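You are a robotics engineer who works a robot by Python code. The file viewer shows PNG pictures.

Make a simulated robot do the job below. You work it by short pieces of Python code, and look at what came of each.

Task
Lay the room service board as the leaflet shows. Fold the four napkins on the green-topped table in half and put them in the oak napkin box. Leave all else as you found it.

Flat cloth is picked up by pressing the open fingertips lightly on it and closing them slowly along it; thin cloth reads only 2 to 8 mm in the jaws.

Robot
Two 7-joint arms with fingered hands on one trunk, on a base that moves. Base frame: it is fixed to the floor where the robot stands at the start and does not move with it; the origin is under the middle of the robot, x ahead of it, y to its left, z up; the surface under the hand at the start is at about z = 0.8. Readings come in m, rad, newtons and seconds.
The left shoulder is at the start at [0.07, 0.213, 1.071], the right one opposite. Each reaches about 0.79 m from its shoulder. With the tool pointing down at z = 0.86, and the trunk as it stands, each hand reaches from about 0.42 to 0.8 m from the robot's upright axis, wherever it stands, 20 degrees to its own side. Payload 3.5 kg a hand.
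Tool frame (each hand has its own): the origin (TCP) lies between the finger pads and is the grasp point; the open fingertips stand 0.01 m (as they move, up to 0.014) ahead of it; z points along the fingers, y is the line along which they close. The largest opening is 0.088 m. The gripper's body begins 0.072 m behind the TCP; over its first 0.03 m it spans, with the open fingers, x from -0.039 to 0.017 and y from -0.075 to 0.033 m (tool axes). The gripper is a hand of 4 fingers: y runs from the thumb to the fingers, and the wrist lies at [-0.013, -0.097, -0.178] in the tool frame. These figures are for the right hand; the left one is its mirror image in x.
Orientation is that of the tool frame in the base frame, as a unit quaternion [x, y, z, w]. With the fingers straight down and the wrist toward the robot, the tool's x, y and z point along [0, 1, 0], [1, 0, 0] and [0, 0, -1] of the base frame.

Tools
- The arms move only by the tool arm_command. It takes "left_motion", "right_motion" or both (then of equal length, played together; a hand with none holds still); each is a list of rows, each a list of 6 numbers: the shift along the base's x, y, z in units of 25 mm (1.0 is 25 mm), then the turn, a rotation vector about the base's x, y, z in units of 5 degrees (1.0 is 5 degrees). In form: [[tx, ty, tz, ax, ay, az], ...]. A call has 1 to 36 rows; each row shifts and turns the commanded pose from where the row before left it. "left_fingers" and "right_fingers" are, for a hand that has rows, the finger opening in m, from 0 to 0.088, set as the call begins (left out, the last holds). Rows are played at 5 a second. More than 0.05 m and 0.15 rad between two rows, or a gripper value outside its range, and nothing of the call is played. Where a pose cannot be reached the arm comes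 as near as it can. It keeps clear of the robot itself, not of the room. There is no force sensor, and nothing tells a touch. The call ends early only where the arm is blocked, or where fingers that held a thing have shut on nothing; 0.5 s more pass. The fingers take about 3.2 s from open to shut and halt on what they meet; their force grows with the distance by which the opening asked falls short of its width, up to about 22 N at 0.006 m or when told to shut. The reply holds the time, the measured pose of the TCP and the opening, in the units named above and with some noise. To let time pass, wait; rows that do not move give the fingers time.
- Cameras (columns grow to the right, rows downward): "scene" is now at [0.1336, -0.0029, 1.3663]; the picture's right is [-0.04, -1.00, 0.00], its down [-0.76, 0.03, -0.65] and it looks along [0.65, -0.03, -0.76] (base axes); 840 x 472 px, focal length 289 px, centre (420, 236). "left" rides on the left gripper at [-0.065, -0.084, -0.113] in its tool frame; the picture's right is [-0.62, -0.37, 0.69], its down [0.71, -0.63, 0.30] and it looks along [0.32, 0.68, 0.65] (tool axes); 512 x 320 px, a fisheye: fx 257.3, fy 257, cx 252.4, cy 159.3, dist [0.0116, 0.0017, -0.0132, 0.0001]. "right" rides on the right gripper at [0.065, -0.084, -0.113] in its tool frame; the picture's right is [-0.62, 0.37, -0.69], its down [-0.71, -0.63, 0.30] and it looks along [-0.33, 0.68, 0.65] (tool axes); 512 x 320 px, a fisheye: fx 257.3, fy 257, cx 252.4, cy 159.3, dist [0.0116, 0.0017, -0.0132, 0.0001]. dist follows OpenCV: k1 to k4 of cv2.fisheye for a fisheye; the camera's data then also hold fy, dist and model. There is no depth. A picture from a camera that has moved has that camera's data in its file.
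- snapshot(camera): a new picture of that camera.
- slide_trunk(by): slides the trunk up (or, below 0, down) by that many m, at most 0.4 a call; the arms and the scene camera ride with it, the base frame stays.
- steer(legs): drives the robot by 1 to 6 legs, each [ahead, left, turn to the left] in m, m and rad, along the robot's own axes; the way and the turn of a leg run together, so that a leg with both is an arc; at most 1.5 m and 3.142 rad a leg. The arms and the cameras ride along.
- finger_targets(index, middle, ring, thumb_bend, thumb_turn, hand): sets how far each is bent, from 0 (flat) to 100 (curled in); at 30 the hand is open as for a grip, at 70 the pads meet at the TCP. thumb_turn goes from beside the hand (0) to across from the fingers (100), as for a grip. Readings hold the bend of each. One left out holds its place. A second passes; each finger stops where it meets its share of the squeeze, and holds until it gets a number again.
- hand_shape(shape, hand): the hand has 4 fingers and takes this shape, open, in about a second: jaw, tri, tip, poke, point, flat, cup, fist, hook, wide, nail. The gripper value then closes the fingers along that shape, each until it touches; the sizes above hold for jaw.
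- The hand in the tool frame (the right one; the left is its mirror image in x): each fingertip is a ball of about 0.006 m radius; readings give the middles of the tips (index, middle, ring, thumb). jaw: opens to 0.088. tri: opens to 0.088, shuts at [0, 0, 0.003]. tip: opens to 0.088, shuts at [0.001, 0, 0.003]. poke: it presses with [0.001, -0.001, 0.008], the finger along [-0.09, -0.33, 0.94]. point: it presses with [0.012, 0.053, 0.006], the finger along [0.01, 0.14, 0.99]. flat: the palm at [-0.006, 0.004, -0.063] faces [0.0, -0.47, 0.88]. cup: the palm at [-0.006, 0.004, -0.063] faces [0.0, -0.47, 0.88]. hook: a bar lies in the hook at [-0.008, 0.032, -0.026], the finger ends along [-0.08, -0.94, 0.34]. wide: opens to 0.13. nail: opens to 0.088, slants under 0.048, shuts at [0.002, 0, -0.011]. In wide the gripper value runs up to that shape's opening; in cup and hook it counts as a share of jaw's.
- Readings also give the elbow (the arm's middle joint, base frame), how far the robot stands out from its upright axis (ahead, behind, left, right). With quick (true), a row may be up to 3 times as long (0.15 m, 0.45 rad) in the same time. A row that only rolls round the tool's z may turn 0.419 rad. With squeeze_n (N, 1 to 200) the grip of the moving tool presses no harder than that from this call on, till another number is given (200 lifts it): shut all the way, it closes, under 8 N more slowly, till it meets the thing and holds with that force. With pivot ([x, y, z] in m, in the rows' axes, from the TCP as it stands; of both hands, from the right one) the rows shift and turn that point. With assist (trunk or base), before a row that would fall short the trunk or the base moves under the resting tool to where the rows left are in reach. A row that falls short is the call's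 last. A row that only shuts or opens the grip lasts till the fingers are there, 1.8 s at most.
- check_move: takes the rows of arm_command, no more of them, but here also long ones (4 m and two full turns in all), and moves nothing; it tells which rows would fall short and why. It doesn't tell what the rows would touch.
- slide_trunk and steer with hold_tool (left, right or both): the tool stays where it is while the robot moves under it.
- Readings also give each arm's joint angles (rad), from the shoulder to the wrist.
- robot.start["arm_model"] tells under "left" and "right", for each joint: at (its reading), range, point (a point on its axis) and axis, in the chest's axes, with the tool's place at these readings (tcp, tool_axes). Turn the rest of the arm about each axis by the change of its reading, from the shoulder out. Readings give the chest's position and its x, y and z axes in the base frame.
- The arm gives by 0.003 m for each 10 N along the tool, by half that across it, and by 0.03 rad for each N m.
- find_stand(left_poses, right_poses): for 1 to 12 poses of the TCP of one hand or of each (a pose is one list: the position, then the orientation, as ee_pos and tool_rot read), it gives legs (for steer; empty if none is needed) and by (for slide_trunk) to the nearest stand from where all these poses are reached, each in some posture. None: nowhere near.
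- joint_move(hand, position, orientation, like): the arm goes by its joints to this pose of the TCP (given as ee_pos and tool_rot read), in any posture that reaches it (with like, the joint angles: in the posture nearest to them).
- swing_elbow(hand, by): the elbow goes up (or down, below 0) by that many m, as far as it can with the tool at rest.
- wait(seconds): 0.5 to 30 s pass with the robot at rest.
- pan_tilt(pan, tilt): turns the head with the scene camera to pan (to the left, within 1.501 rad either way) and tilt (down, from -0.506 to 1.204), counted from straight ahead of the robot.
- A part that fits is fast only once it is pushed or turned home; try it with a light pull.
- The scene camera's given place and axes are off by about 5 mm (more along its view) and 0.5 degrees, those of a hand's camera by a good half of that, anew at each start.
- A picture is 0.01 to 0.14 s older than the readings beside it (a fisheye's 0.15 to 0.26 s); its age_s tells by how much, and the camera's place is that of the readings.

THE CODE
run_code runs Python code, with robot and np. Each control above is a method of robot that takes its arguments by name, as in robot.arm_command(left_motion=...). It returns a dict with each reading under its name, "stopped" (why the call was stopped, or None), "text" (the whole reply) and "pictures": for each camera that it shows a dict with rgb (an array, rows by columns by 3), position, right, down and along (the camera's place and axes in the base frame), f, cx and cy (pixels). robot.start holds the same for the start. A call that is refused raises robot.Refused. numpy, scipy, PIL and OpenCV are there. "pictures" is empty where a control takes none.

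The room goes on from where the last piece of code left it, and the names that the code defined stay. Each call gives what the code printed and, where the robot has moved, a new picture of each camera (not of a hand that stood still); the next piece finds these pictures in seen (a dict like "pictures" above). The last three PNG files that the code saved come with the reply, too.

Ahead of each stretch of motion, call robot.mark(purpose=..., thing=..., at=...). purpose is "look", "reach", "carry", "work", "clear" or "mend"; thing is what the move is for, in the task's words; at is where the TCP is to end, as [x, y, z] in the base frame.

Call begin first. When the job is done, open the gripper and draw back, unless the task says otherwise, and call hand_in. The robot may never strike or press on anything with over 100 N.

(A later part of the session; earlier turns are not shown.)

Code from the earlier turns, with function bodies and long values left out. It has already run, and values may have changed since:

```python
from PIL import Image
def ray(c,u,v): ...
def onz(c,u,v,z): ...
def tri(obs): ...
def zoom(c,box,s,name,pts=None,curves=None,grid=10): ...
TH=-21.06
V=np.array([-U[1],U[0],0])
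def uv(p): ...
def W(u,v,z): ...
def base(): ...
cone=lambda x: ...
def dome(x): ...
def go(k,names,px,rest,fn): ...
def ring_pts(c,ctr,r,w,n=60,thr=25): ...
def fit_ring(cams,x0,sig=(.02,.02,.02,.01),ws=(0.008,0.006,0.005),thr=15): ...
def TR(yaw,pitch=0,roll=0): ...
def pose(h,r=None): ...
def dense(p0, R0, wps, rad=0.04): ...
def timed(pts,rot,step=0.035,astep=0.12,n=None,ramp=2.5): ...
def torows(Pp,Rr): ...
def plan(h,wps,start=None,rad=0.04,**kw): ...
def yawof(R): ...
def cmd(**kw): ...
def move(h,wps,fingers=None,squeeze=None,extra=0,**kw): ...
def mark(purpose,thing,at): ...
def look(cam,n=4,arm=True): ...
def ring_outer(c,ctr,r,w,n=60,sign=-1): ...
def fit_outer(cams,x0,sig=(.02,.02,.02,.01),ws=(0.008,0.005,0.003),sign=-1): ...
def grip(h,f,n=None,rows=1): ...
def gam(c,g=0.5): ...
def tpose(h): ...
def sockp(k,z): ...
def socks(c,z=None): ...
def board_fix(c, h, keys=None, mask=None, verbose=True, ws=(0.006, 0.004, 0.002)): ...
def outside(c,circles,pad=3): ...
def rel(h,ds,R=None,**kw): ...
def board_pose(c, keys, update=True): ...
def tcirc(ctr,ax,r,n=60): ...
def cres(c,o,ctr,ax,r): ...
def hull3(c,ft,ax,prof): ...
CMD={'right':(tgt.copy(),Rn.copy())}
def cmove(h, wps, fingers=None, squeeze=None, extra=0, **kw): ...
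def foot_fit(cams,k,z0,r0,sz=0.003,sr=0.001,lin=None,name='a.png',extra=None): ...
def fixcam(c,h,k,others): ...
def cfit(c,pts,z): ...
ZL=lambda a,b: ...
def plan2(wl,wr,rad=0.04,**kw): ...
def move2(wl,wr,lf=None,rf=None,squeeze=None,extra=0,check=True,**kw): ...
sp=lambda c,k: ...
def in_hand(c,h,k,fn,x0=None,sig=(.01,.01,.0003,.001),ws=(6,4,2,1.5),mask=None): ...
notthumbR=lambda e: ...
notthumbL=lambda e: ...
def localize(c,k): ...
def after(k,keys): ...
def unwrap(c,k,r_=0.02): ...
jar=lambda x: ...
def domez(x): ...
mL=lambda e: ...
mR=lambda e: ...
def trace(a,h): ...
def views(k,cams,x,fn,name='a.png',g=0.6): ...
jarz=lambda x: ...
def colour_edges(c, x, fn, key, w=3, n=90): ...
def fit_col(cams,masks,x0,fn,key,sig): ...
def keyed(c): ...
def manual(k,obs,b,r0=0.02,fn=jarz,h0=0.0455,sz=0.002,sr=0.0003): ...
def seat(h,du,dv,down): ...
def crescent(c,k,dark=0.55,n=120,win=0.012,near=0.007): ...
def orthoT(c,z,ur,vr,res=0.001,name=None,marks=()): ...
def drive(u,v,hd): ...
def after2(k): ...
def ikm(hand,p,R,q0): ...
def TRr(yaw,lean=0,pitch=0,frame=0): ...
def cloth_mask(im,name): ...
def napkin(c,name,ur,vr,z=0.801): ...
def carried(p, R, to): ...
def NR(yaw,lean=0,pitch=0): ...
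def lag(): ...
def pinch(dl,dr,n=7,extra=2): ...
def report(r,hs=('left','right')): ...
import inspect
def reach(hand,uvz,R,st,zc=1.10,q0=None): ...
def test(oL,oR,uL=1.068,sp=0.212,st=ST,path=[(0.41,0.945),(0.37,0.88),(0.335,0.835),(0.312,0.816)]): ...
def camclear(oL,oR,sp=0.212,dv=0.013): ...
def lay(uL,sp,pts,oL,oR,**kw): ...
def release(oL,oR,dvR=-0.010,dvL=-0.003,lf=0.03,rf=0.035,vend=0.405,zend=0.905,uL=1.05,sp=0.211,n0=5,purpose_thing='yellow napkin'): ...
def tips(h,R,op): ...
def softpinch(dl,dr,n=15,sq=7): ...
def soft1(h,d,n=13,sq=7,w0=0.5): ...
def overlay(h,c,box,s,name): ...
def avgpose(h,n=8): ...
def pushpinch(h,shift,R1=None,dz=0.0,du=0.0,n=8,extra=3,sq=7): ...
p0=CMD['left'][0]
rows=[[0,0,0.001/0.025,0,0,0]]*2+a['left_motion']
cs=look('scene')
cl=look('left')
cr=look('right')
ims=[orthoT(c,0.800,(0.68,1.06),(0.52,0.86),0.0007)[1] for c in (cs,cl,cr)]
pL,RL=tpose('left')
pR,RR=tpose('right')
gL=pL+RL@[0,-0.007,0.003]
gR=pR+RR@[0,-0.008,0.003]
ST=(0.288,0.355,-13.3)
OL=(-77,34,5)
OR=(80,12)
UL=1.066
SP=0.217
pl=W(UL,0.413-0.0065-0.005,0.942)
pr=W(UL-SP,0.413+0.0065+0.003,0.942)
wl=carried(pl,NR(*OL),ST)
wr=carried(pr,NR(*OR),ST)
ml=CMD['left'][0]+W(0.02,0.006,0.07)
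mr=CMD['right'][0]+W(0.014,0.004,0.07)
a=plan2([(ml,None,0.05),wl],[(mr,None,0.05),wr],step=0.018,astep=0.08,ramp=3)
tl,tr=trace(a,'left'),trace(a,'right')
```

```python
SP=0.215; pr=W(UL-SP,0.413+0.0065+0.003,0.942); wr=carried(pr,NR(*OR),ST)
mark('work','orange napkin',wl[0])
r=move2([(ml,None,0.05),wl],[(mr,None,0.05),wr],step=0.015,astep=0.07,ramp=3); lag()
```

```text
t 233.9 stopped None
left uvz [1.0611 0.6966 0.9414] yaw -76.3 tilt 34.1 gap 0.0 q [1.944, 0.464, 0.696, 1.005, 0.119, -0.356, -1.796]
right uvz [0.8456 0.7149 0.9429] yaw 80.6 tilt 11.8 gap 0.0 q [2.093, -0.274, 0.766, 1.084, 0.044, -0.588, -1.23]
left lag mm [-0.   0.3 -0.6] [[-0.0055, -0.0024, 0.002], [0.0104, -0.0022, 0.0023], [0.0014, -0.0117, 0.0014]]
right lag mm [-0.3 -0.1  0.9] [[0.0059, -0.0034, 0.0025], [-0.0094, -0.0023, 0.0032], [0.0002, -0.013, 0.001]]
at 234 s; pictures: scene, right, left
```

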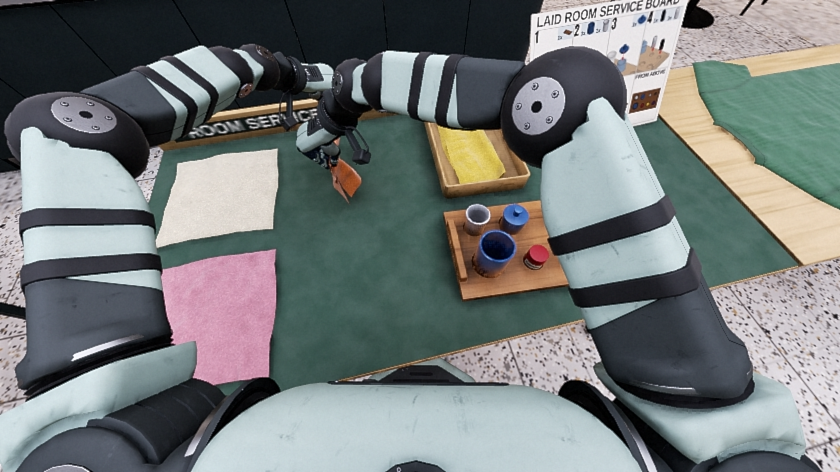

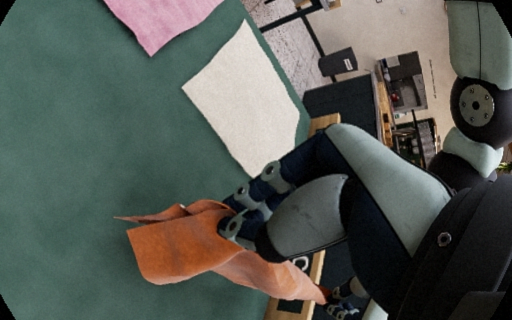

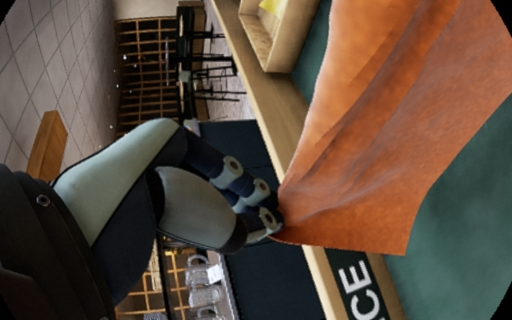

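```python
cs=look('scene'); cl=look('left'); cr=look('right')
zoom(cs,(290,120,390,220),8,'s.png'); zoom(cr,(100,170,380,320),4,'r.png'); zoom(gam(cl,0.7),(230,0,512,320),3,'l.png')
```

```text
at 234 s; pictures: s.png, r.png, l.png
```

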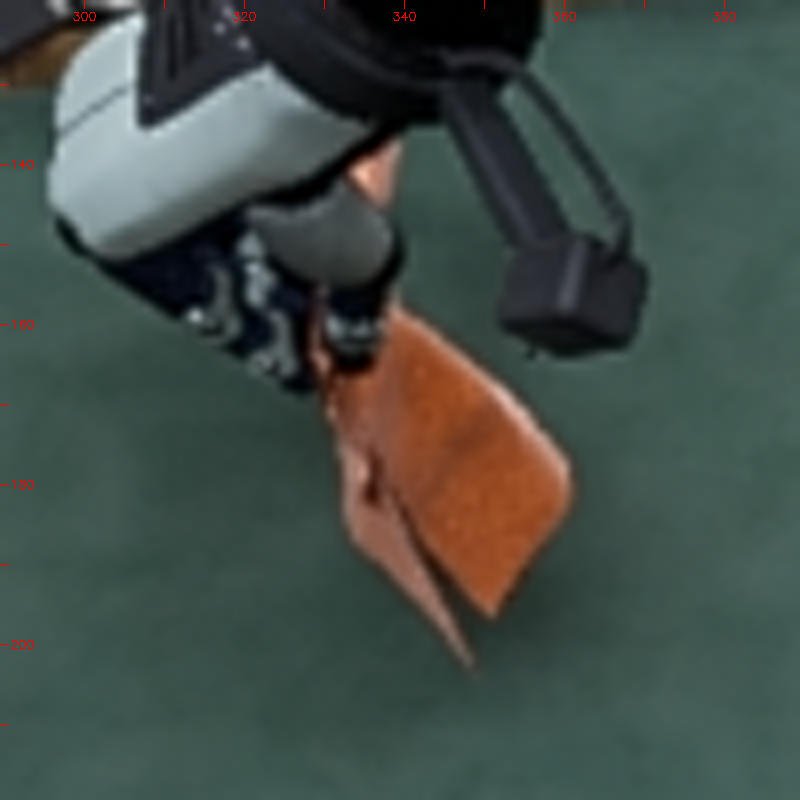

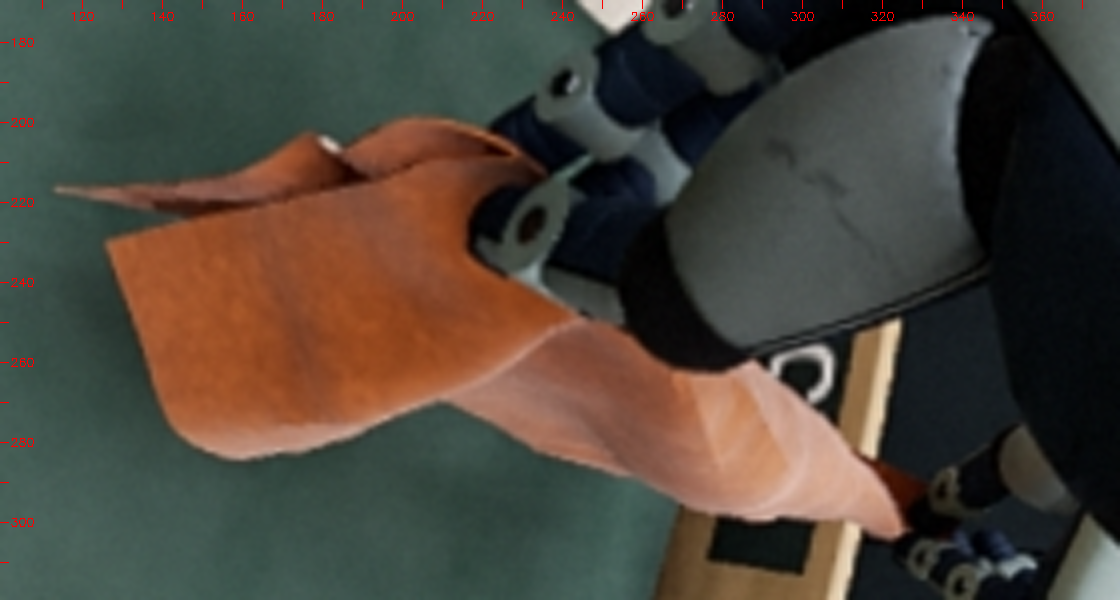

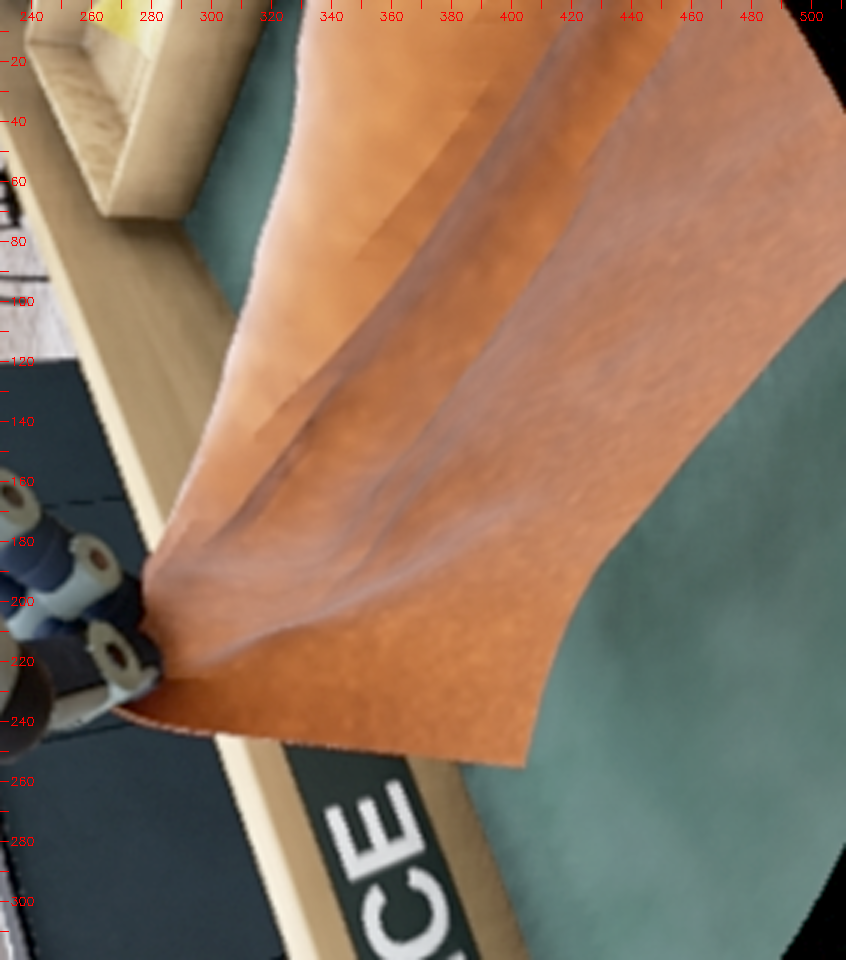

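```python
for a_,b_ in (((348.8,203.5),(113,216.5)),((351,196.8),(125.5,229.5))):
    o=tri([(cs,)+a_,(cr,)+b_]); print(uv(o[0]),o[0][2],o[1])
mark('carry','orange napkin',W(UL,0.405,0.942))
r=drive(*ST)
```

```text
[0.8215 0.6929] 0.8331431019529598 [np.float64(0.0014494530421361473), np.float64(0.0014494530421362021)]
[0.8319 0.6863] 0.8436785960152883 [np.float64(0.0031137095143816424), np.float64(0.003113709514381578)]
leg [ 0.069 -0.278 -0.011] took 2.4 at [0.2867 0.3533] -13.72 None
t 236.3 stopped None
left uvz [1.0635 0.3942 0.9416] yaw -77.4 tilt 34.2 gap 0.0 q [1.944, 0.463, 0.696, 1.004, 0.119, -0.356, -1.796]
right uvz [0.8484 0.4166 0.9433] yaw 79.7 tilt 12.1 gap 0.0 q [2.096, -0.269, 0.766, 1.098, 0.042, -0.574, -1.232]
at 236 s; pictures: scene, right, left
```

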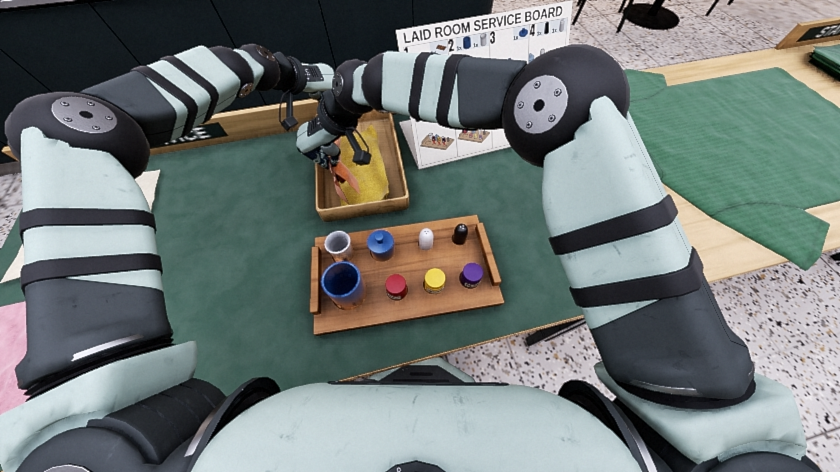

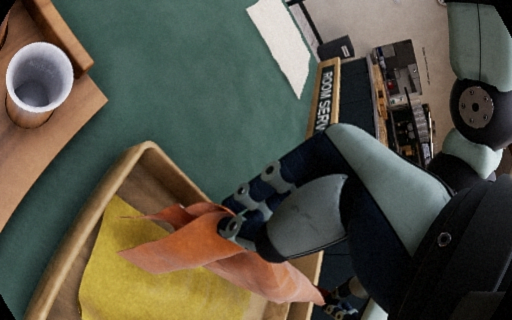

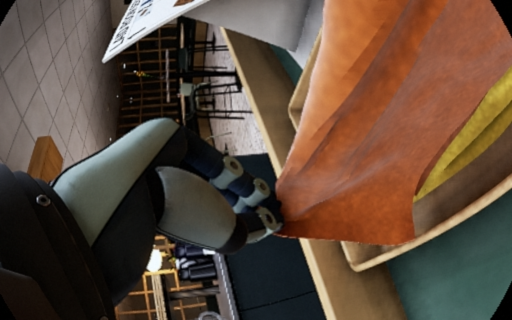

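```python
cs=look('scene'); cl=look('left'); cr=look('right')
zoom(cs,(290,120,420,230),8,'s.png'); zoom(cr,(80,130,380,320),4,'r.png'); zoom(gam(cl,0.7),(230,0,512,320),3,'l.png')
```

```text
at 239 s; pictures: s.png, r.png, l.png
```

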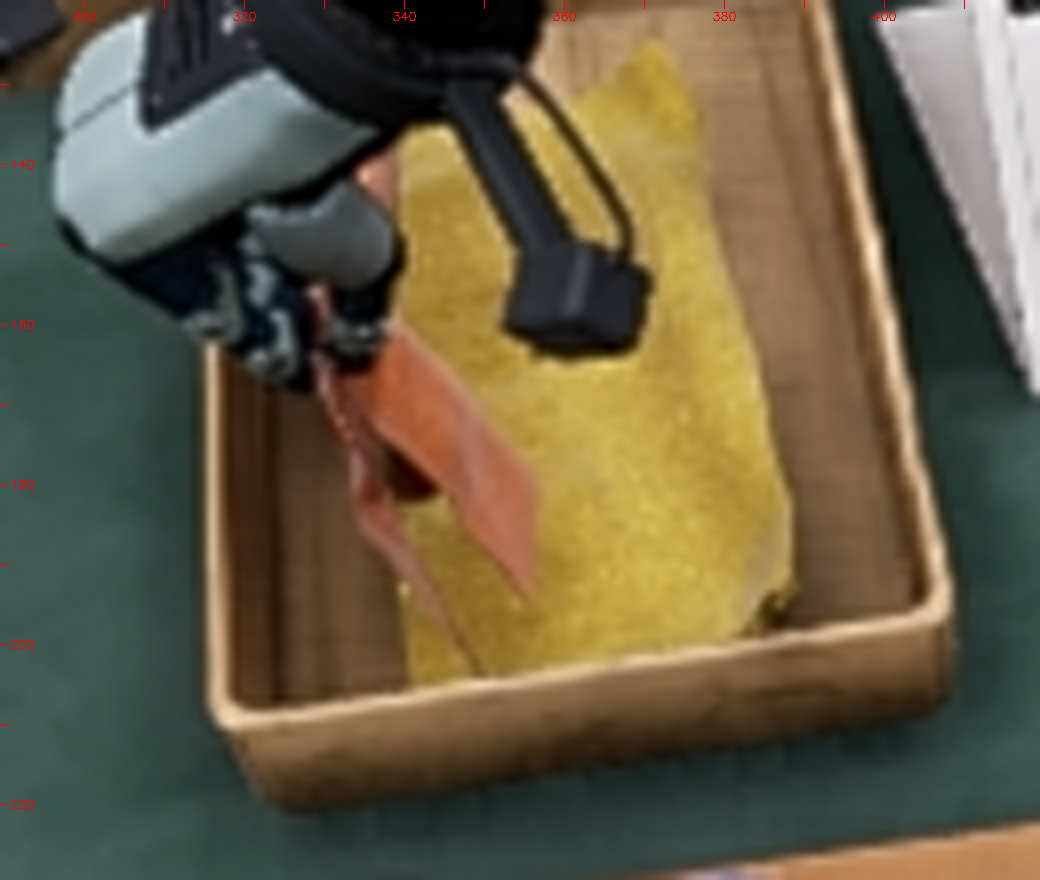

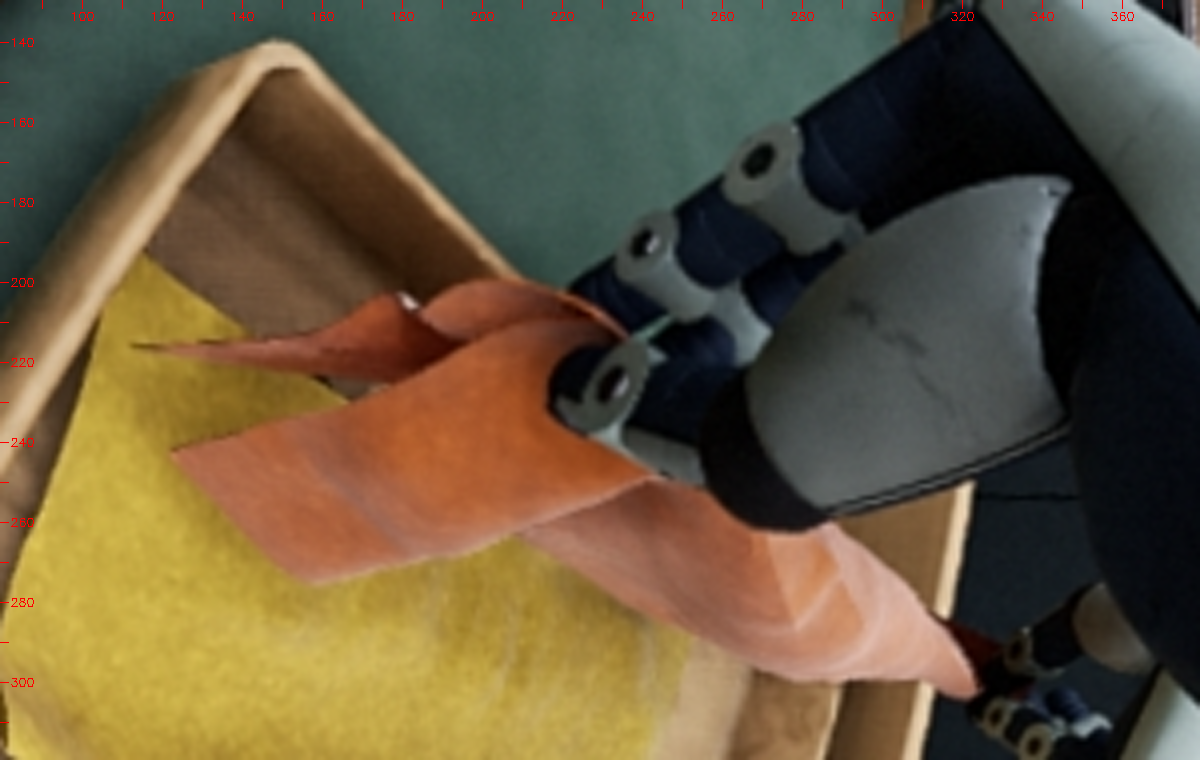

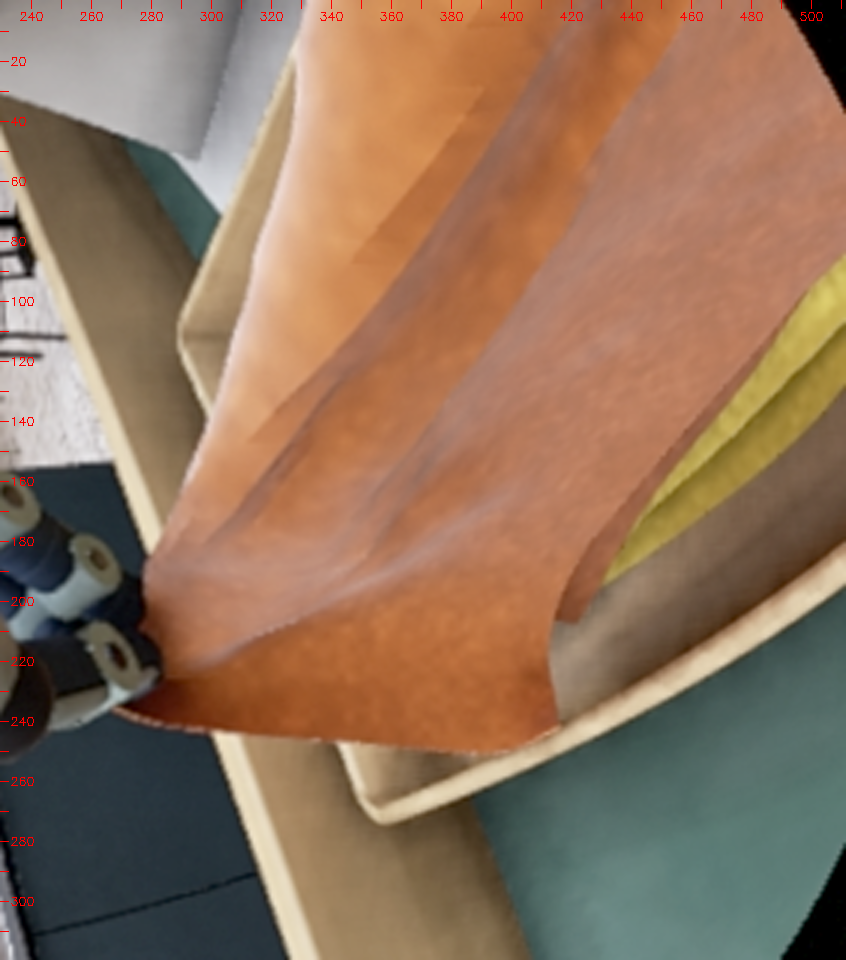

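```python
def lay2(uL,sp,pts,oL,oR,oLv=-0.0115,oRv=0.0095):
    n=len(pts)-1
    wl=[(W(uL,p[0]+oLv,p[1]),NR(*oL) if i==n else None)+tuple(p[2:]) for i,p in enumerate(pts)]
    wr=[(W(uL-sp,p[0]+oRv,p[1]),NR(*oR) if i==n else None)+tuple(p[2:]) for i,p in enumerate(pts)]
    return wl,wr
wl,wr=lay2(1.064,0.215,[(0.446,0.936,0.015),(0.432,0.912,0.02),(0.36,0.852,0.03),(0.312,0.828)],(-76,35,7),(80,12))
a=plan2(wl,wr,step=0.014,ramp=2); print(trace(a,'left').round(3)); print(robot.check_move(**a)['text'][:300])
```

```text
[[1.064 0.398 0.941]
 [1.064 0.408 0.94 ]
 [1.064 0.422 0.938]
 [1.064 0.429 0.929]
 [1.064 0.423 0.917]
 [1.064 0.413 0.907]
 [1.064 0.403 0.897]
 [1.064 0.392 0.889]
 [1.064 0.382 0.88 ]
 [1.064 0.371 0.871]
 [1.064 0.36  0.862]
 [1.064 0.349 0.854]
 [1.064 0.337 0.847]
 [1.064 0.325 0.84 ]
 [1.064 0.313 0.834]
 [1.064 0.304 0.83 ]
 [1.064 0.301 0.828]]
every row is in reach
left fingertips at the last pose, as now bent (base frame): [[1.098, -0.097, 0.823], [1.111, -0.098, 0.831], [1.119, -0.098, 0.841], [1.104, -0.088, 0.826]]
right fingertips at the last pose, as now bent (base frame): [[0.902, -0.007, 0.822], [0.916, -0.015, 0.825], [0.927, -0.
at 239 s; pictures: scene
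```

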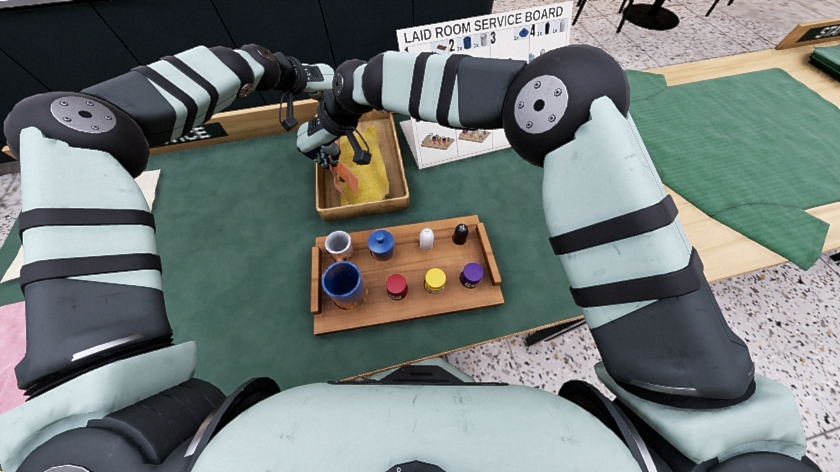

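```python
mark('carry','orange napkin',wl[-1][0])
r=move2(wl,wr,step=0.014,ramp=2); lag()
cs=look('scene'); cl=look('left'); cr=look('right')
orthoT(cs,0.812,(0.76,1.2),(0.2,0.52),0.0005,'o.png')
zoom(cr,(160,60,380,320),4,'r.png'); zoom(cl,(180,0,512,320),3,'l.png')
```

```text
t 242.8 stopped None
left uvz [1.0644 0.3013 0.828 ] yaw -76.0 tilt 35.5 gap 0.0 q [1.614, 0.202, 0.719, 0.721, 0.014, -0.199, -1.716]
right uvz [0.8492 0.322  0.8278] yaw 79.8 tilt 12.1 gap 0.0 q [1.911, -0.113, 0.567, 1.215, -0.119, -0.415, -1.408]
left lag mm [0.4 0.8 0. ] [[-0.0055, -0.0024, 0.002], [0.0104, -0.0022, 0.0023], [0.0014, -0.0117, 0.0014]]
right lag mm [ 0.2  0.5 -0.2] [[0.0059, -0.0034, 0.0025], [-0.0094, -0.0023, 0.0032], [0.0002, -0.013, 0.001]]
at 243 s; pictures: scene, right, left, o.png, r.png, l.png
```

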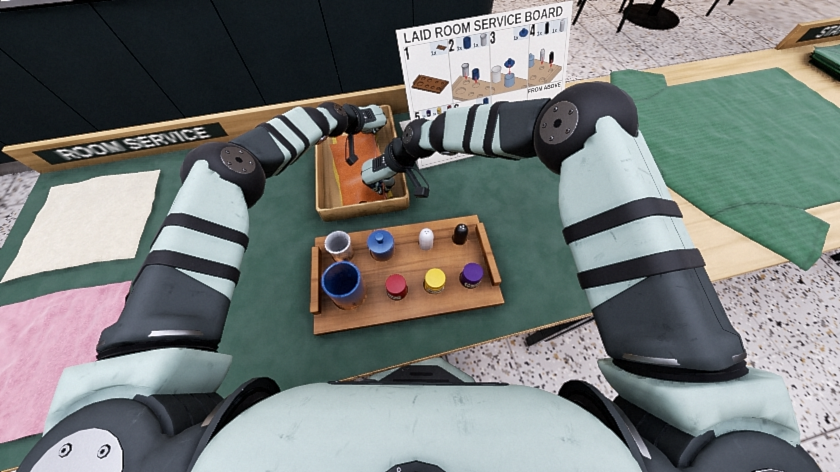

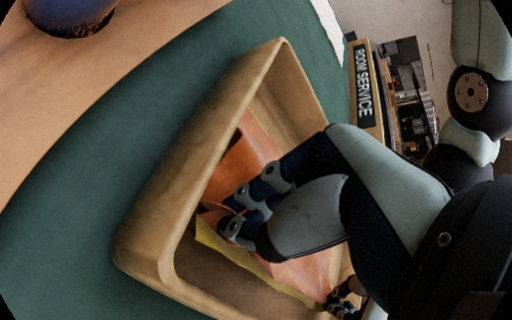

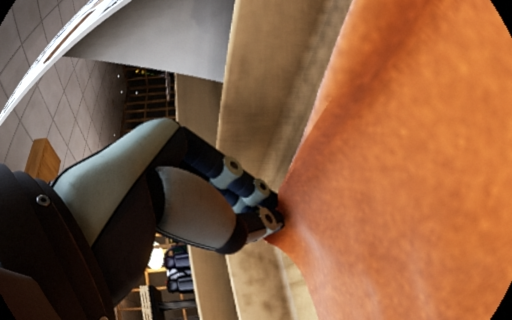

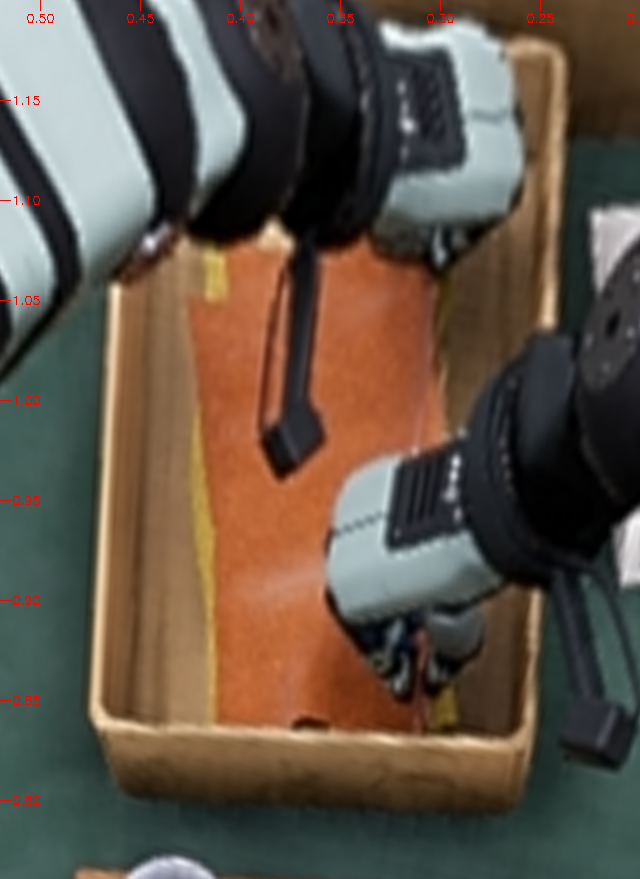

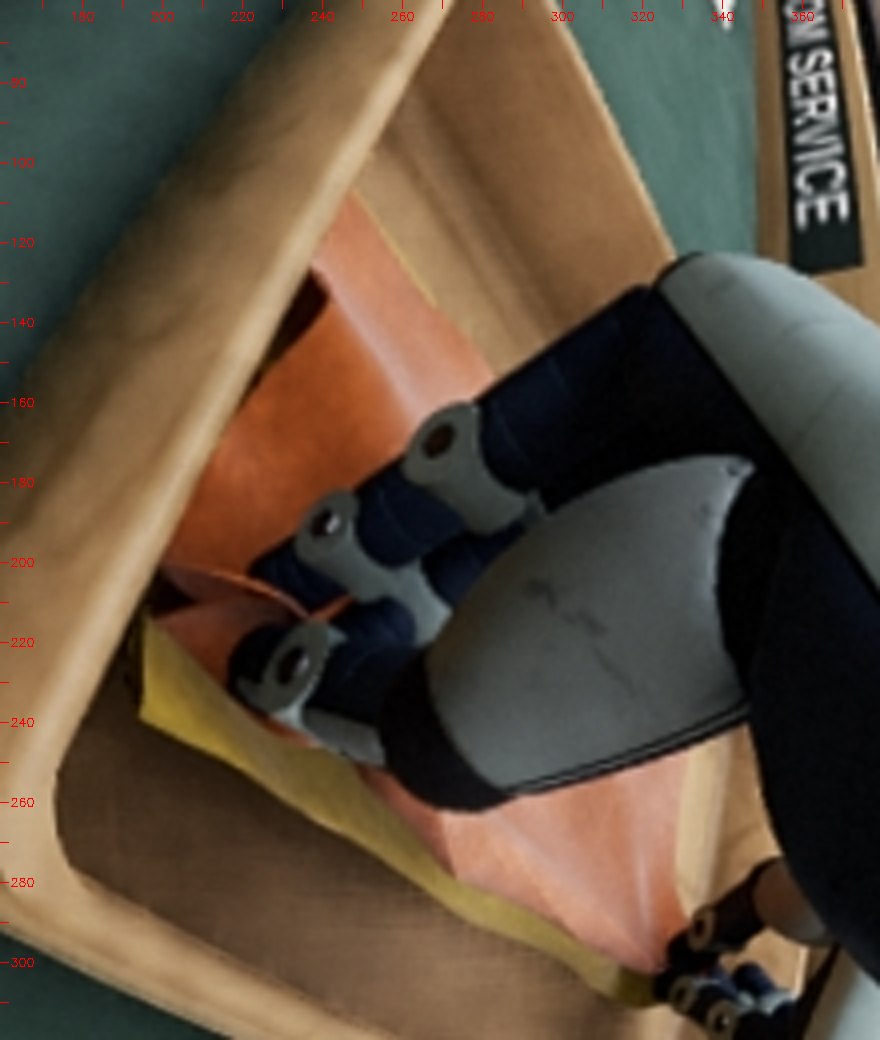

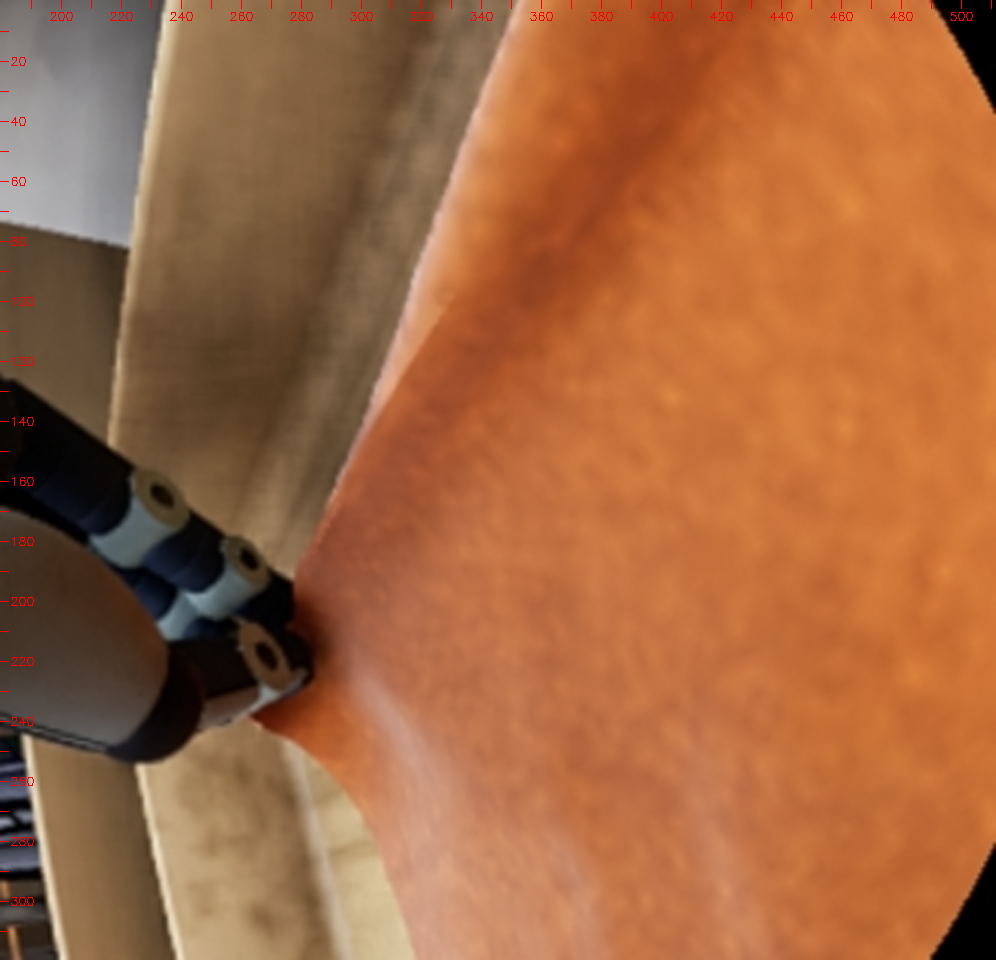

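```python
GL=np.array([0,-0.007,0.003]); GR=np.array([0,-0.008,0.003])
def bypinch(uL,sp,pts,skew=0.0035):
    # pts: (v,z,oL,oR[,corner]) of the fold line's middle
    wl=[];wr=[]
    for p in pts:
        RL,RR=NR(*p[2]),NR(*p[3])
        wl.append((W(uL,p[0]-skew,p[1])-RL@GL,RL)+tuple(p[4:])); wr.append((W(uL-sp,p[0]+skew,p[1])-RR@GR,RR)+tuple(p[4:]))
    return wl,wr
pL,RL=tpose('left'); pR,RR=tpose('right'); gl=pL+RL@GL; gr=pR+RR@GR; print(uv(gl),gl[2],uv(gr),gr[2],np.linalg.norm(gl-gr))
st=tuple(uv(base()))+(np.degrees(base()[2])-TH,); print(st)
for o in [(80,12,15),(80,12,22),(80,12,28),(75,14,22),(72,15,25)]:
    out=[]
    for v,z in ((0.52,0.995),(0.52,0.945),(0.505,0.945)):
        R=NR(*o); p=W(0.848,v,z)-R@GR; e=reach('right',tuple(uv(p))+(p[2],),R,st); out.append((round(e[1],2),e[0][[1,3]].round(2).tolist()))
    print(o,out)
```

```text
[1.0645 0.3081] 0.8247516434395682 [0.8484 0.3141] 0.8248814871676602 0.2161551356799059
(np.float64(0.28672156083913825), np.float64(0.3532259284791653), np.float64(-13.718538164440968))
(80, 12, 15) [(np.float64(0.53), [-0.36, 0.81]), (np.float64(0.44), [-0.36, 0.81]), (np.float64(0.0), [-0.35, 0.87])]
(80, 12, 22) [(np.float64(0.0), [-0.32, 0.91]), (np.float64(0.0), [-0.32, 0.91]), (np.float64(0.0), [-0.29, 0.97])]
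(80, 12, 28) [(np.float64(0.0), [-0.28, 0.98]), (np.float64(0.0), [-0.28, 0.97]), (np.float64(0.0), [-0.25, 1.02])]
(75, 14, 22) [(np.float64(0.0), [-0.31, 1.03]), (np.float64(0.0), [-0.32, 1.03]), (np.float64(0.0), [-0.28, 1.08])]
(72, 15, 25) [(np.float64(0.0), [-0.3, 1.12]), (np.float64(0.0), [-0.28, 1.11]), (np.float64(0.0), [-0.26, 1.17])]
at 243 s; pictures: none, as the robot has not moved
```

```python
oL=(-77,34,5)
wl,wr=bypinch(1.066,0.216,[(0.375,0.885,oL,(80,12,3),0.03),(0.445,0.998,oL,(80,12,12),0.04),(0.52,0.997,oL,(80,12,20),0.025),(0.515,0.937,oL,(80,12,20),0.025),(0.425,0.928,oL,(80,12,3))])
a=plan2(wl,wr,step=0.02,ramp=2); tl,tr=trace(a,'left'),trace(a,'right'); print(np.c_[tl,tr].round(3)); t=robot.check_move(**a)['text']; print(t[:300])
assert t.startswith('every row')
mark('mend','orange napkin',wl[-1][0])
r=move2(wl,wr,step=0.02,ramp=2); lag()
cs=look('scene'); cl=look('left'); cr=look('right')
zoom(cs,(290,120,420,230),8,'s.png'); zoom(cr,(80,110,380,320),4,'r.png'); zoom(gam(cl,0.7),(230,0,512,320),3,'l.png')
```

```text
[[1.064 0.304 0.831 0.849 0.325 0.831]
 [1.064 0.315 0.842 0.849 0.336 0.842]
 [1.065 0.33  0.855 0.85  0.351 0.855]
 [1.065 0.344 0.869 0.85  0.366 0.869]
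 [1.066 0.358 0.884 0.851 0.38  0.883]
 [1.066 0.371 0.899 0.851 0.392 0.899]
 [1.066 0.382 0.916 0.851 0.403 0.916]
 [1.066 0.393 0.933 0.851 0.414 0.933]
 [1.066 0.403 0.95  0.851 0.424 0.95 ]
 [1.066 0.414 0.967 0.851 0.434 0.967]
 [1.066 0.426 0.983 0.851 0.446 0.983]
 [1.066 0.443 0.994 0.851 0.462 0.995]
 [1.066 0.462 1.    0.851 0.481 1.002]
 [1.066 0.482 1.    0.851 0.501 1.003]
 [1.066 0.501 0.996 0.851 0.521 0.998]
 [1.066 0.508 0.978 0.851 0.528 0.981]
 [1.066 0.505 0.958 0.851 0.526 0.961]
 [1.066 0.494 0.942 0.851 0.515 0.944]
 [1.066 0.474 0.937 0.851 0.496 0.939]
 [1.066 0.455 0.935 0.851 0.476 0.936]
 [1.066 0.435 0.933 0.851 0.456 0.934]
 [1.066 0.42  0.932 0.851 0.441 0.932]
 [1.066 0.415 0.931 0.851 0.436 0.931]]
every row is in reach
left fingertips at the last pose, as now bent (base frame): [[1.14, 0.009, 0.927], [1.153, 0.008, 0.934], [1.162, 0.006, 0.944], [1.147, 0.018, 0.929]]
right fingertips at the last pose, as now bent (base frame): [[0.944, 0.099, 0.926], [0.958, 0.092, 0.928], [0.969, 0.086, 0.9
t 247.7 stopped None
left uvz [1.0661 0.4163 0.9309] yaw -77.0 tilt 34.3 gap 0.0 q [1.927, 0.504, 0.689, 1.005, 0.094, -0.36, -1.822]
right uvz [0.851  0.437  0.9312] yaw 79.9 tilt 12.3 gap 0.0 q [2.053, -0.309, 0.737, 1.052, -0.028, -0.545, -1.192]
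left lag mm [ 0.2  1.8 -0.2] [[-0.0055, -0.0024, 0.002], [0.0104, -0.0022, 0.0023], [0.0014, -0.0117, 0.0014]]
right lag mm [ 0.3  0.7 -0.1] [[0.0059, -0.0034, 0.0025], [-0.0094, -0.0023, 0.0032], [0.0002, -0.013, 0.001]]
at 248 s; pictures: scene, right, left, s.png, r.png, l.png
```

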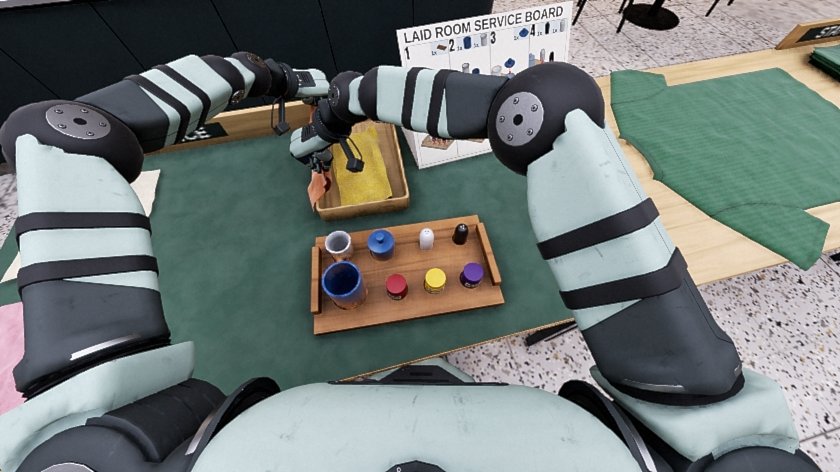

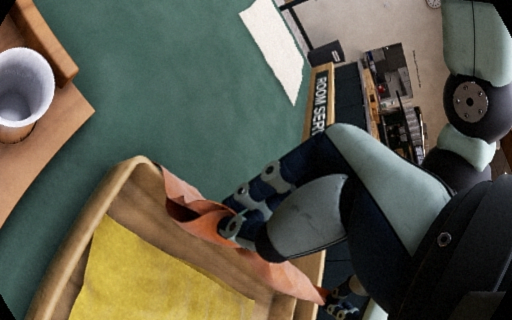

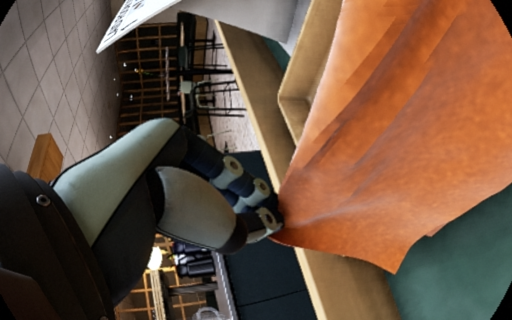

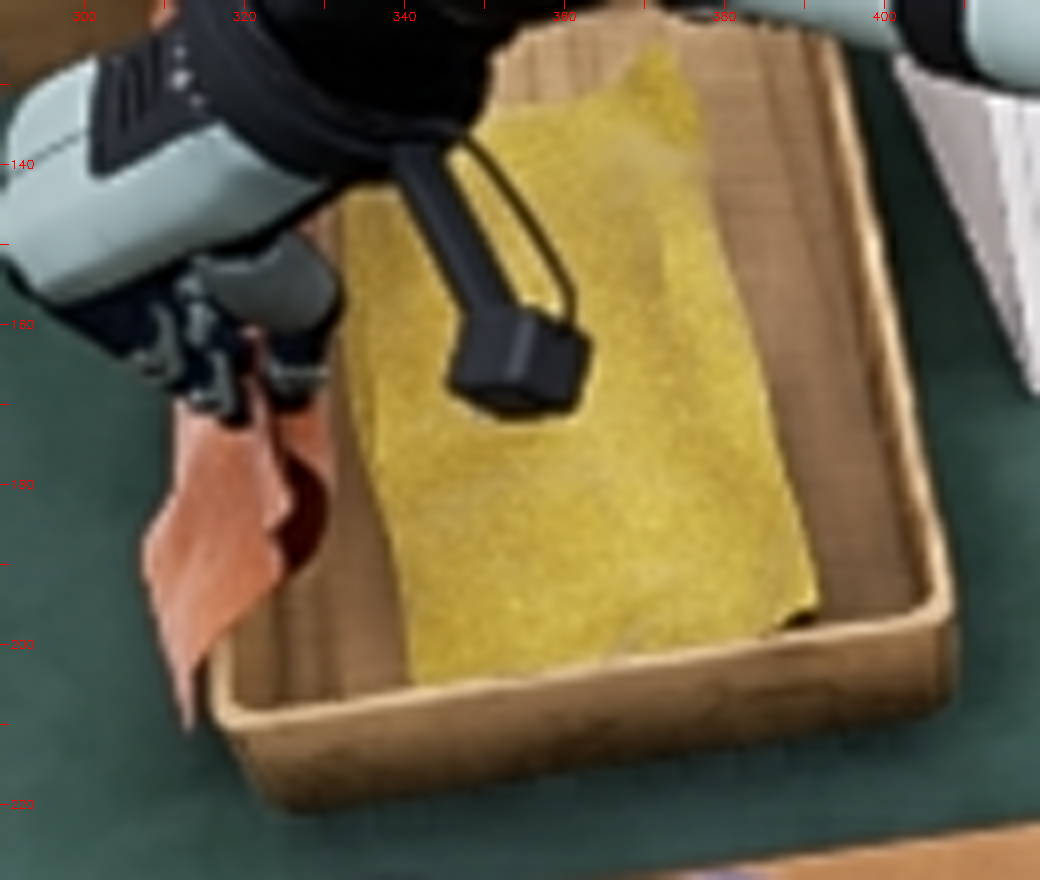

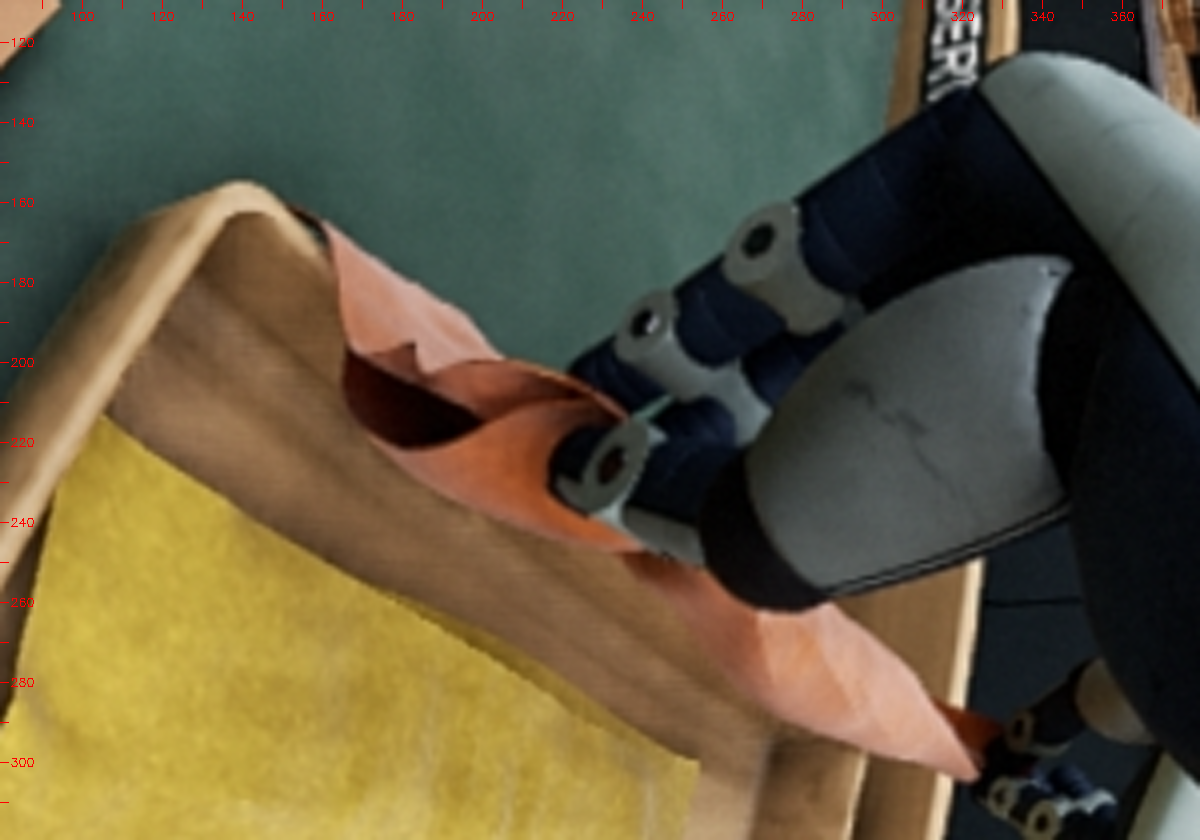

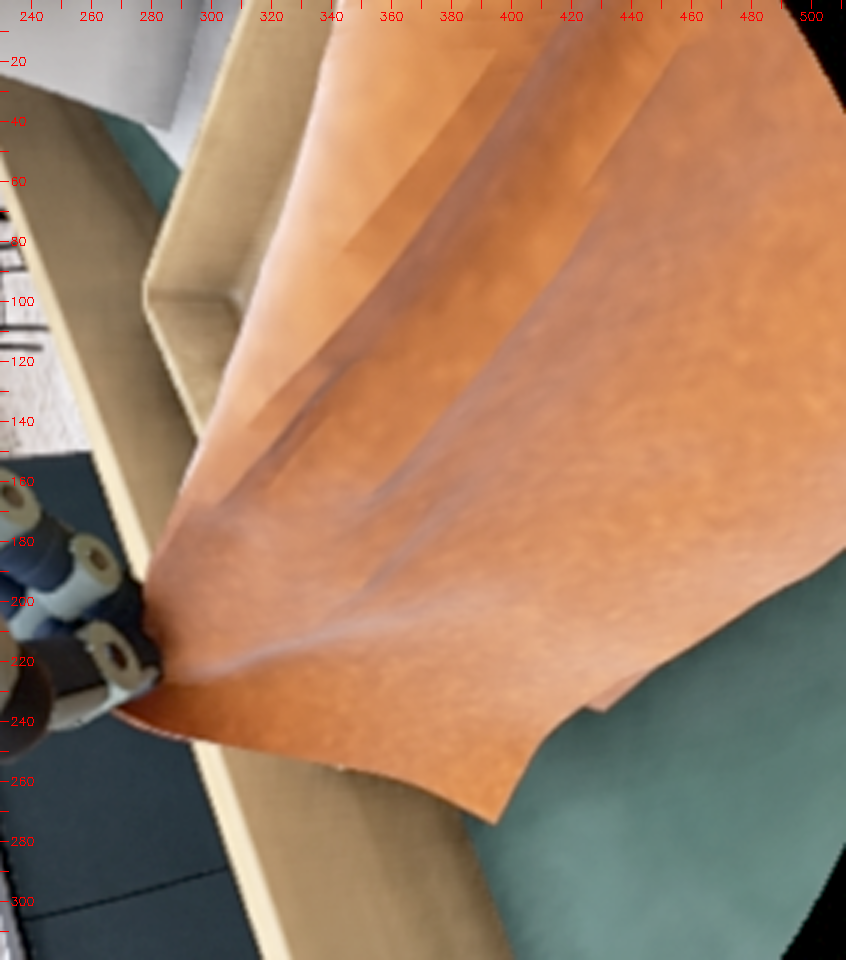

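```python
def onv(c,px,v):
    d=ray(c,*px); o=c['position']; t=(v-o@V)/(d@V); P=o+t*d; return np.r_[uv(P),P[2]].round(3)
for z in (0.80,0.815,0.83,0.845):
    print(z,'under far',uv(onz(cl,431,237,z)).round(3),'top far',uv(onz(cl,395,274,z)).round(3))
print('under near edge at rim',uv(onz(cr,165,197,0.85)),'top near edge at rim',uv(onz(cr,161,170,0.852)))
o=tri([(cs,313,210.5),(cr,152,160.5)]); print(uv(o[0]),o)
zoom(gam(cr,0.6),(140,140,340,320),6,'r.png')
```

```text
0.8 under far [1.076 0.469] top far [1.135 0.484]
0.815 under far [1.064 0.47 ] top far [1.118 0.483]
0.83 under far [1.053 0.47 ] top far [1.102 0.483]
0.845 under far [1.041 0.471] top far [1.085 0.482]
under near edge at rim [0.8489 0.4529] top near edge at rim [0.8328 0.4684]
[0.8286 0.4797] (array([0.9457, 0.1499, 0.8295]), [np.float64(0.003005280922488938), np.float64(0.0030052809224888374)])
at 248 s; pictures: r.png
```

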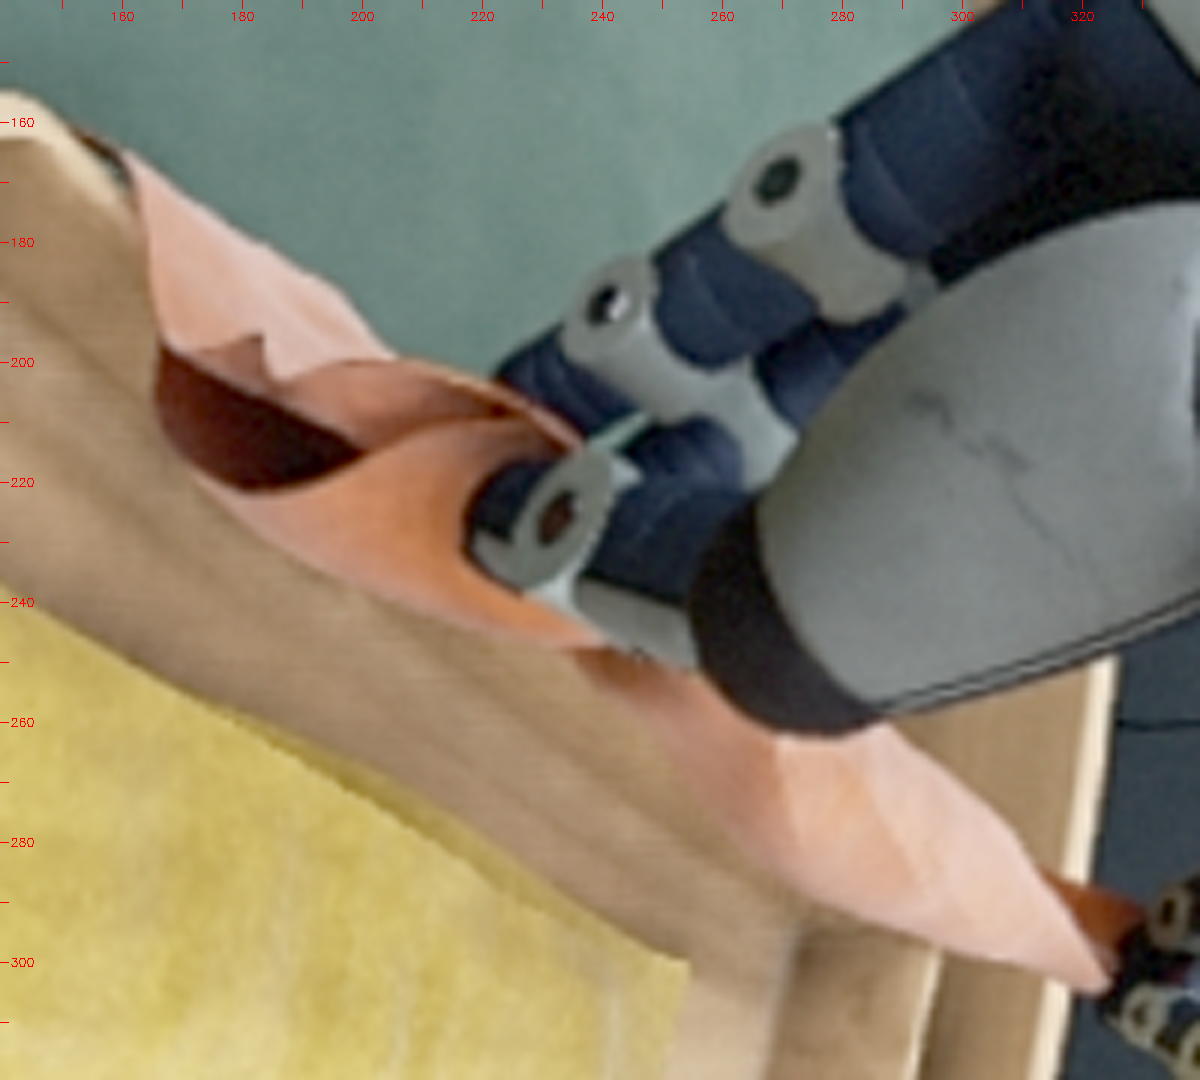

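```python
oL2=(-76,35,7)
wl,wr=bypinch(1.065,0.216,[(0.385,0.885,oL,(80,12,2),0.03),(0.342,0.844,oL2,(80,12,0),0.03),(0.310,0.825,oL2,(80,12,0))],skew=0.002)
mark('carry','orange napkin',wl[-1][0])
r=move2(wl,wr,step=0.016,ramp=2.5); lag()
cs=look('scene'); cl=look('left'); cr=look('right')
orthoT(cs,0.812,(0.76,1.2),(0.2,0.52),0.0005,'o.png')
zoom(cr,(160,60,380,320),4,'r.png')
```

```text
t 251.1 stopped None
left uvz [1.065  0.302  0.8285] yaw -76.0 tilt 35.6 gap 0.0 q [1.606, 0.209, 0.737, 0.719, 0.014, -0.199, -1.73]
right uvz [0.8499 0.3201 0.8281] yaw 80.0 tilt 12.1 gap 0.0 q [1.904, -0.106, 0.578, 1.21, -0.106, -0.426, -1.428]
left lag mm [0.1 0.9 0.2] [[-0.0055, -0.0024, 0.002], [0.0104, -0.0022, 0.0023], [0.0014, -0.0117, 0.0014]]
right lag mm [0.1 0.1 0.2] [[0.0059, -0.0034, 0.0025], [-0.0094, -0.0023, 0.0032], [0.0002, -0.013, 0.001]]
at 251 s; pictures: scene, right, left, o.png, r.png
```

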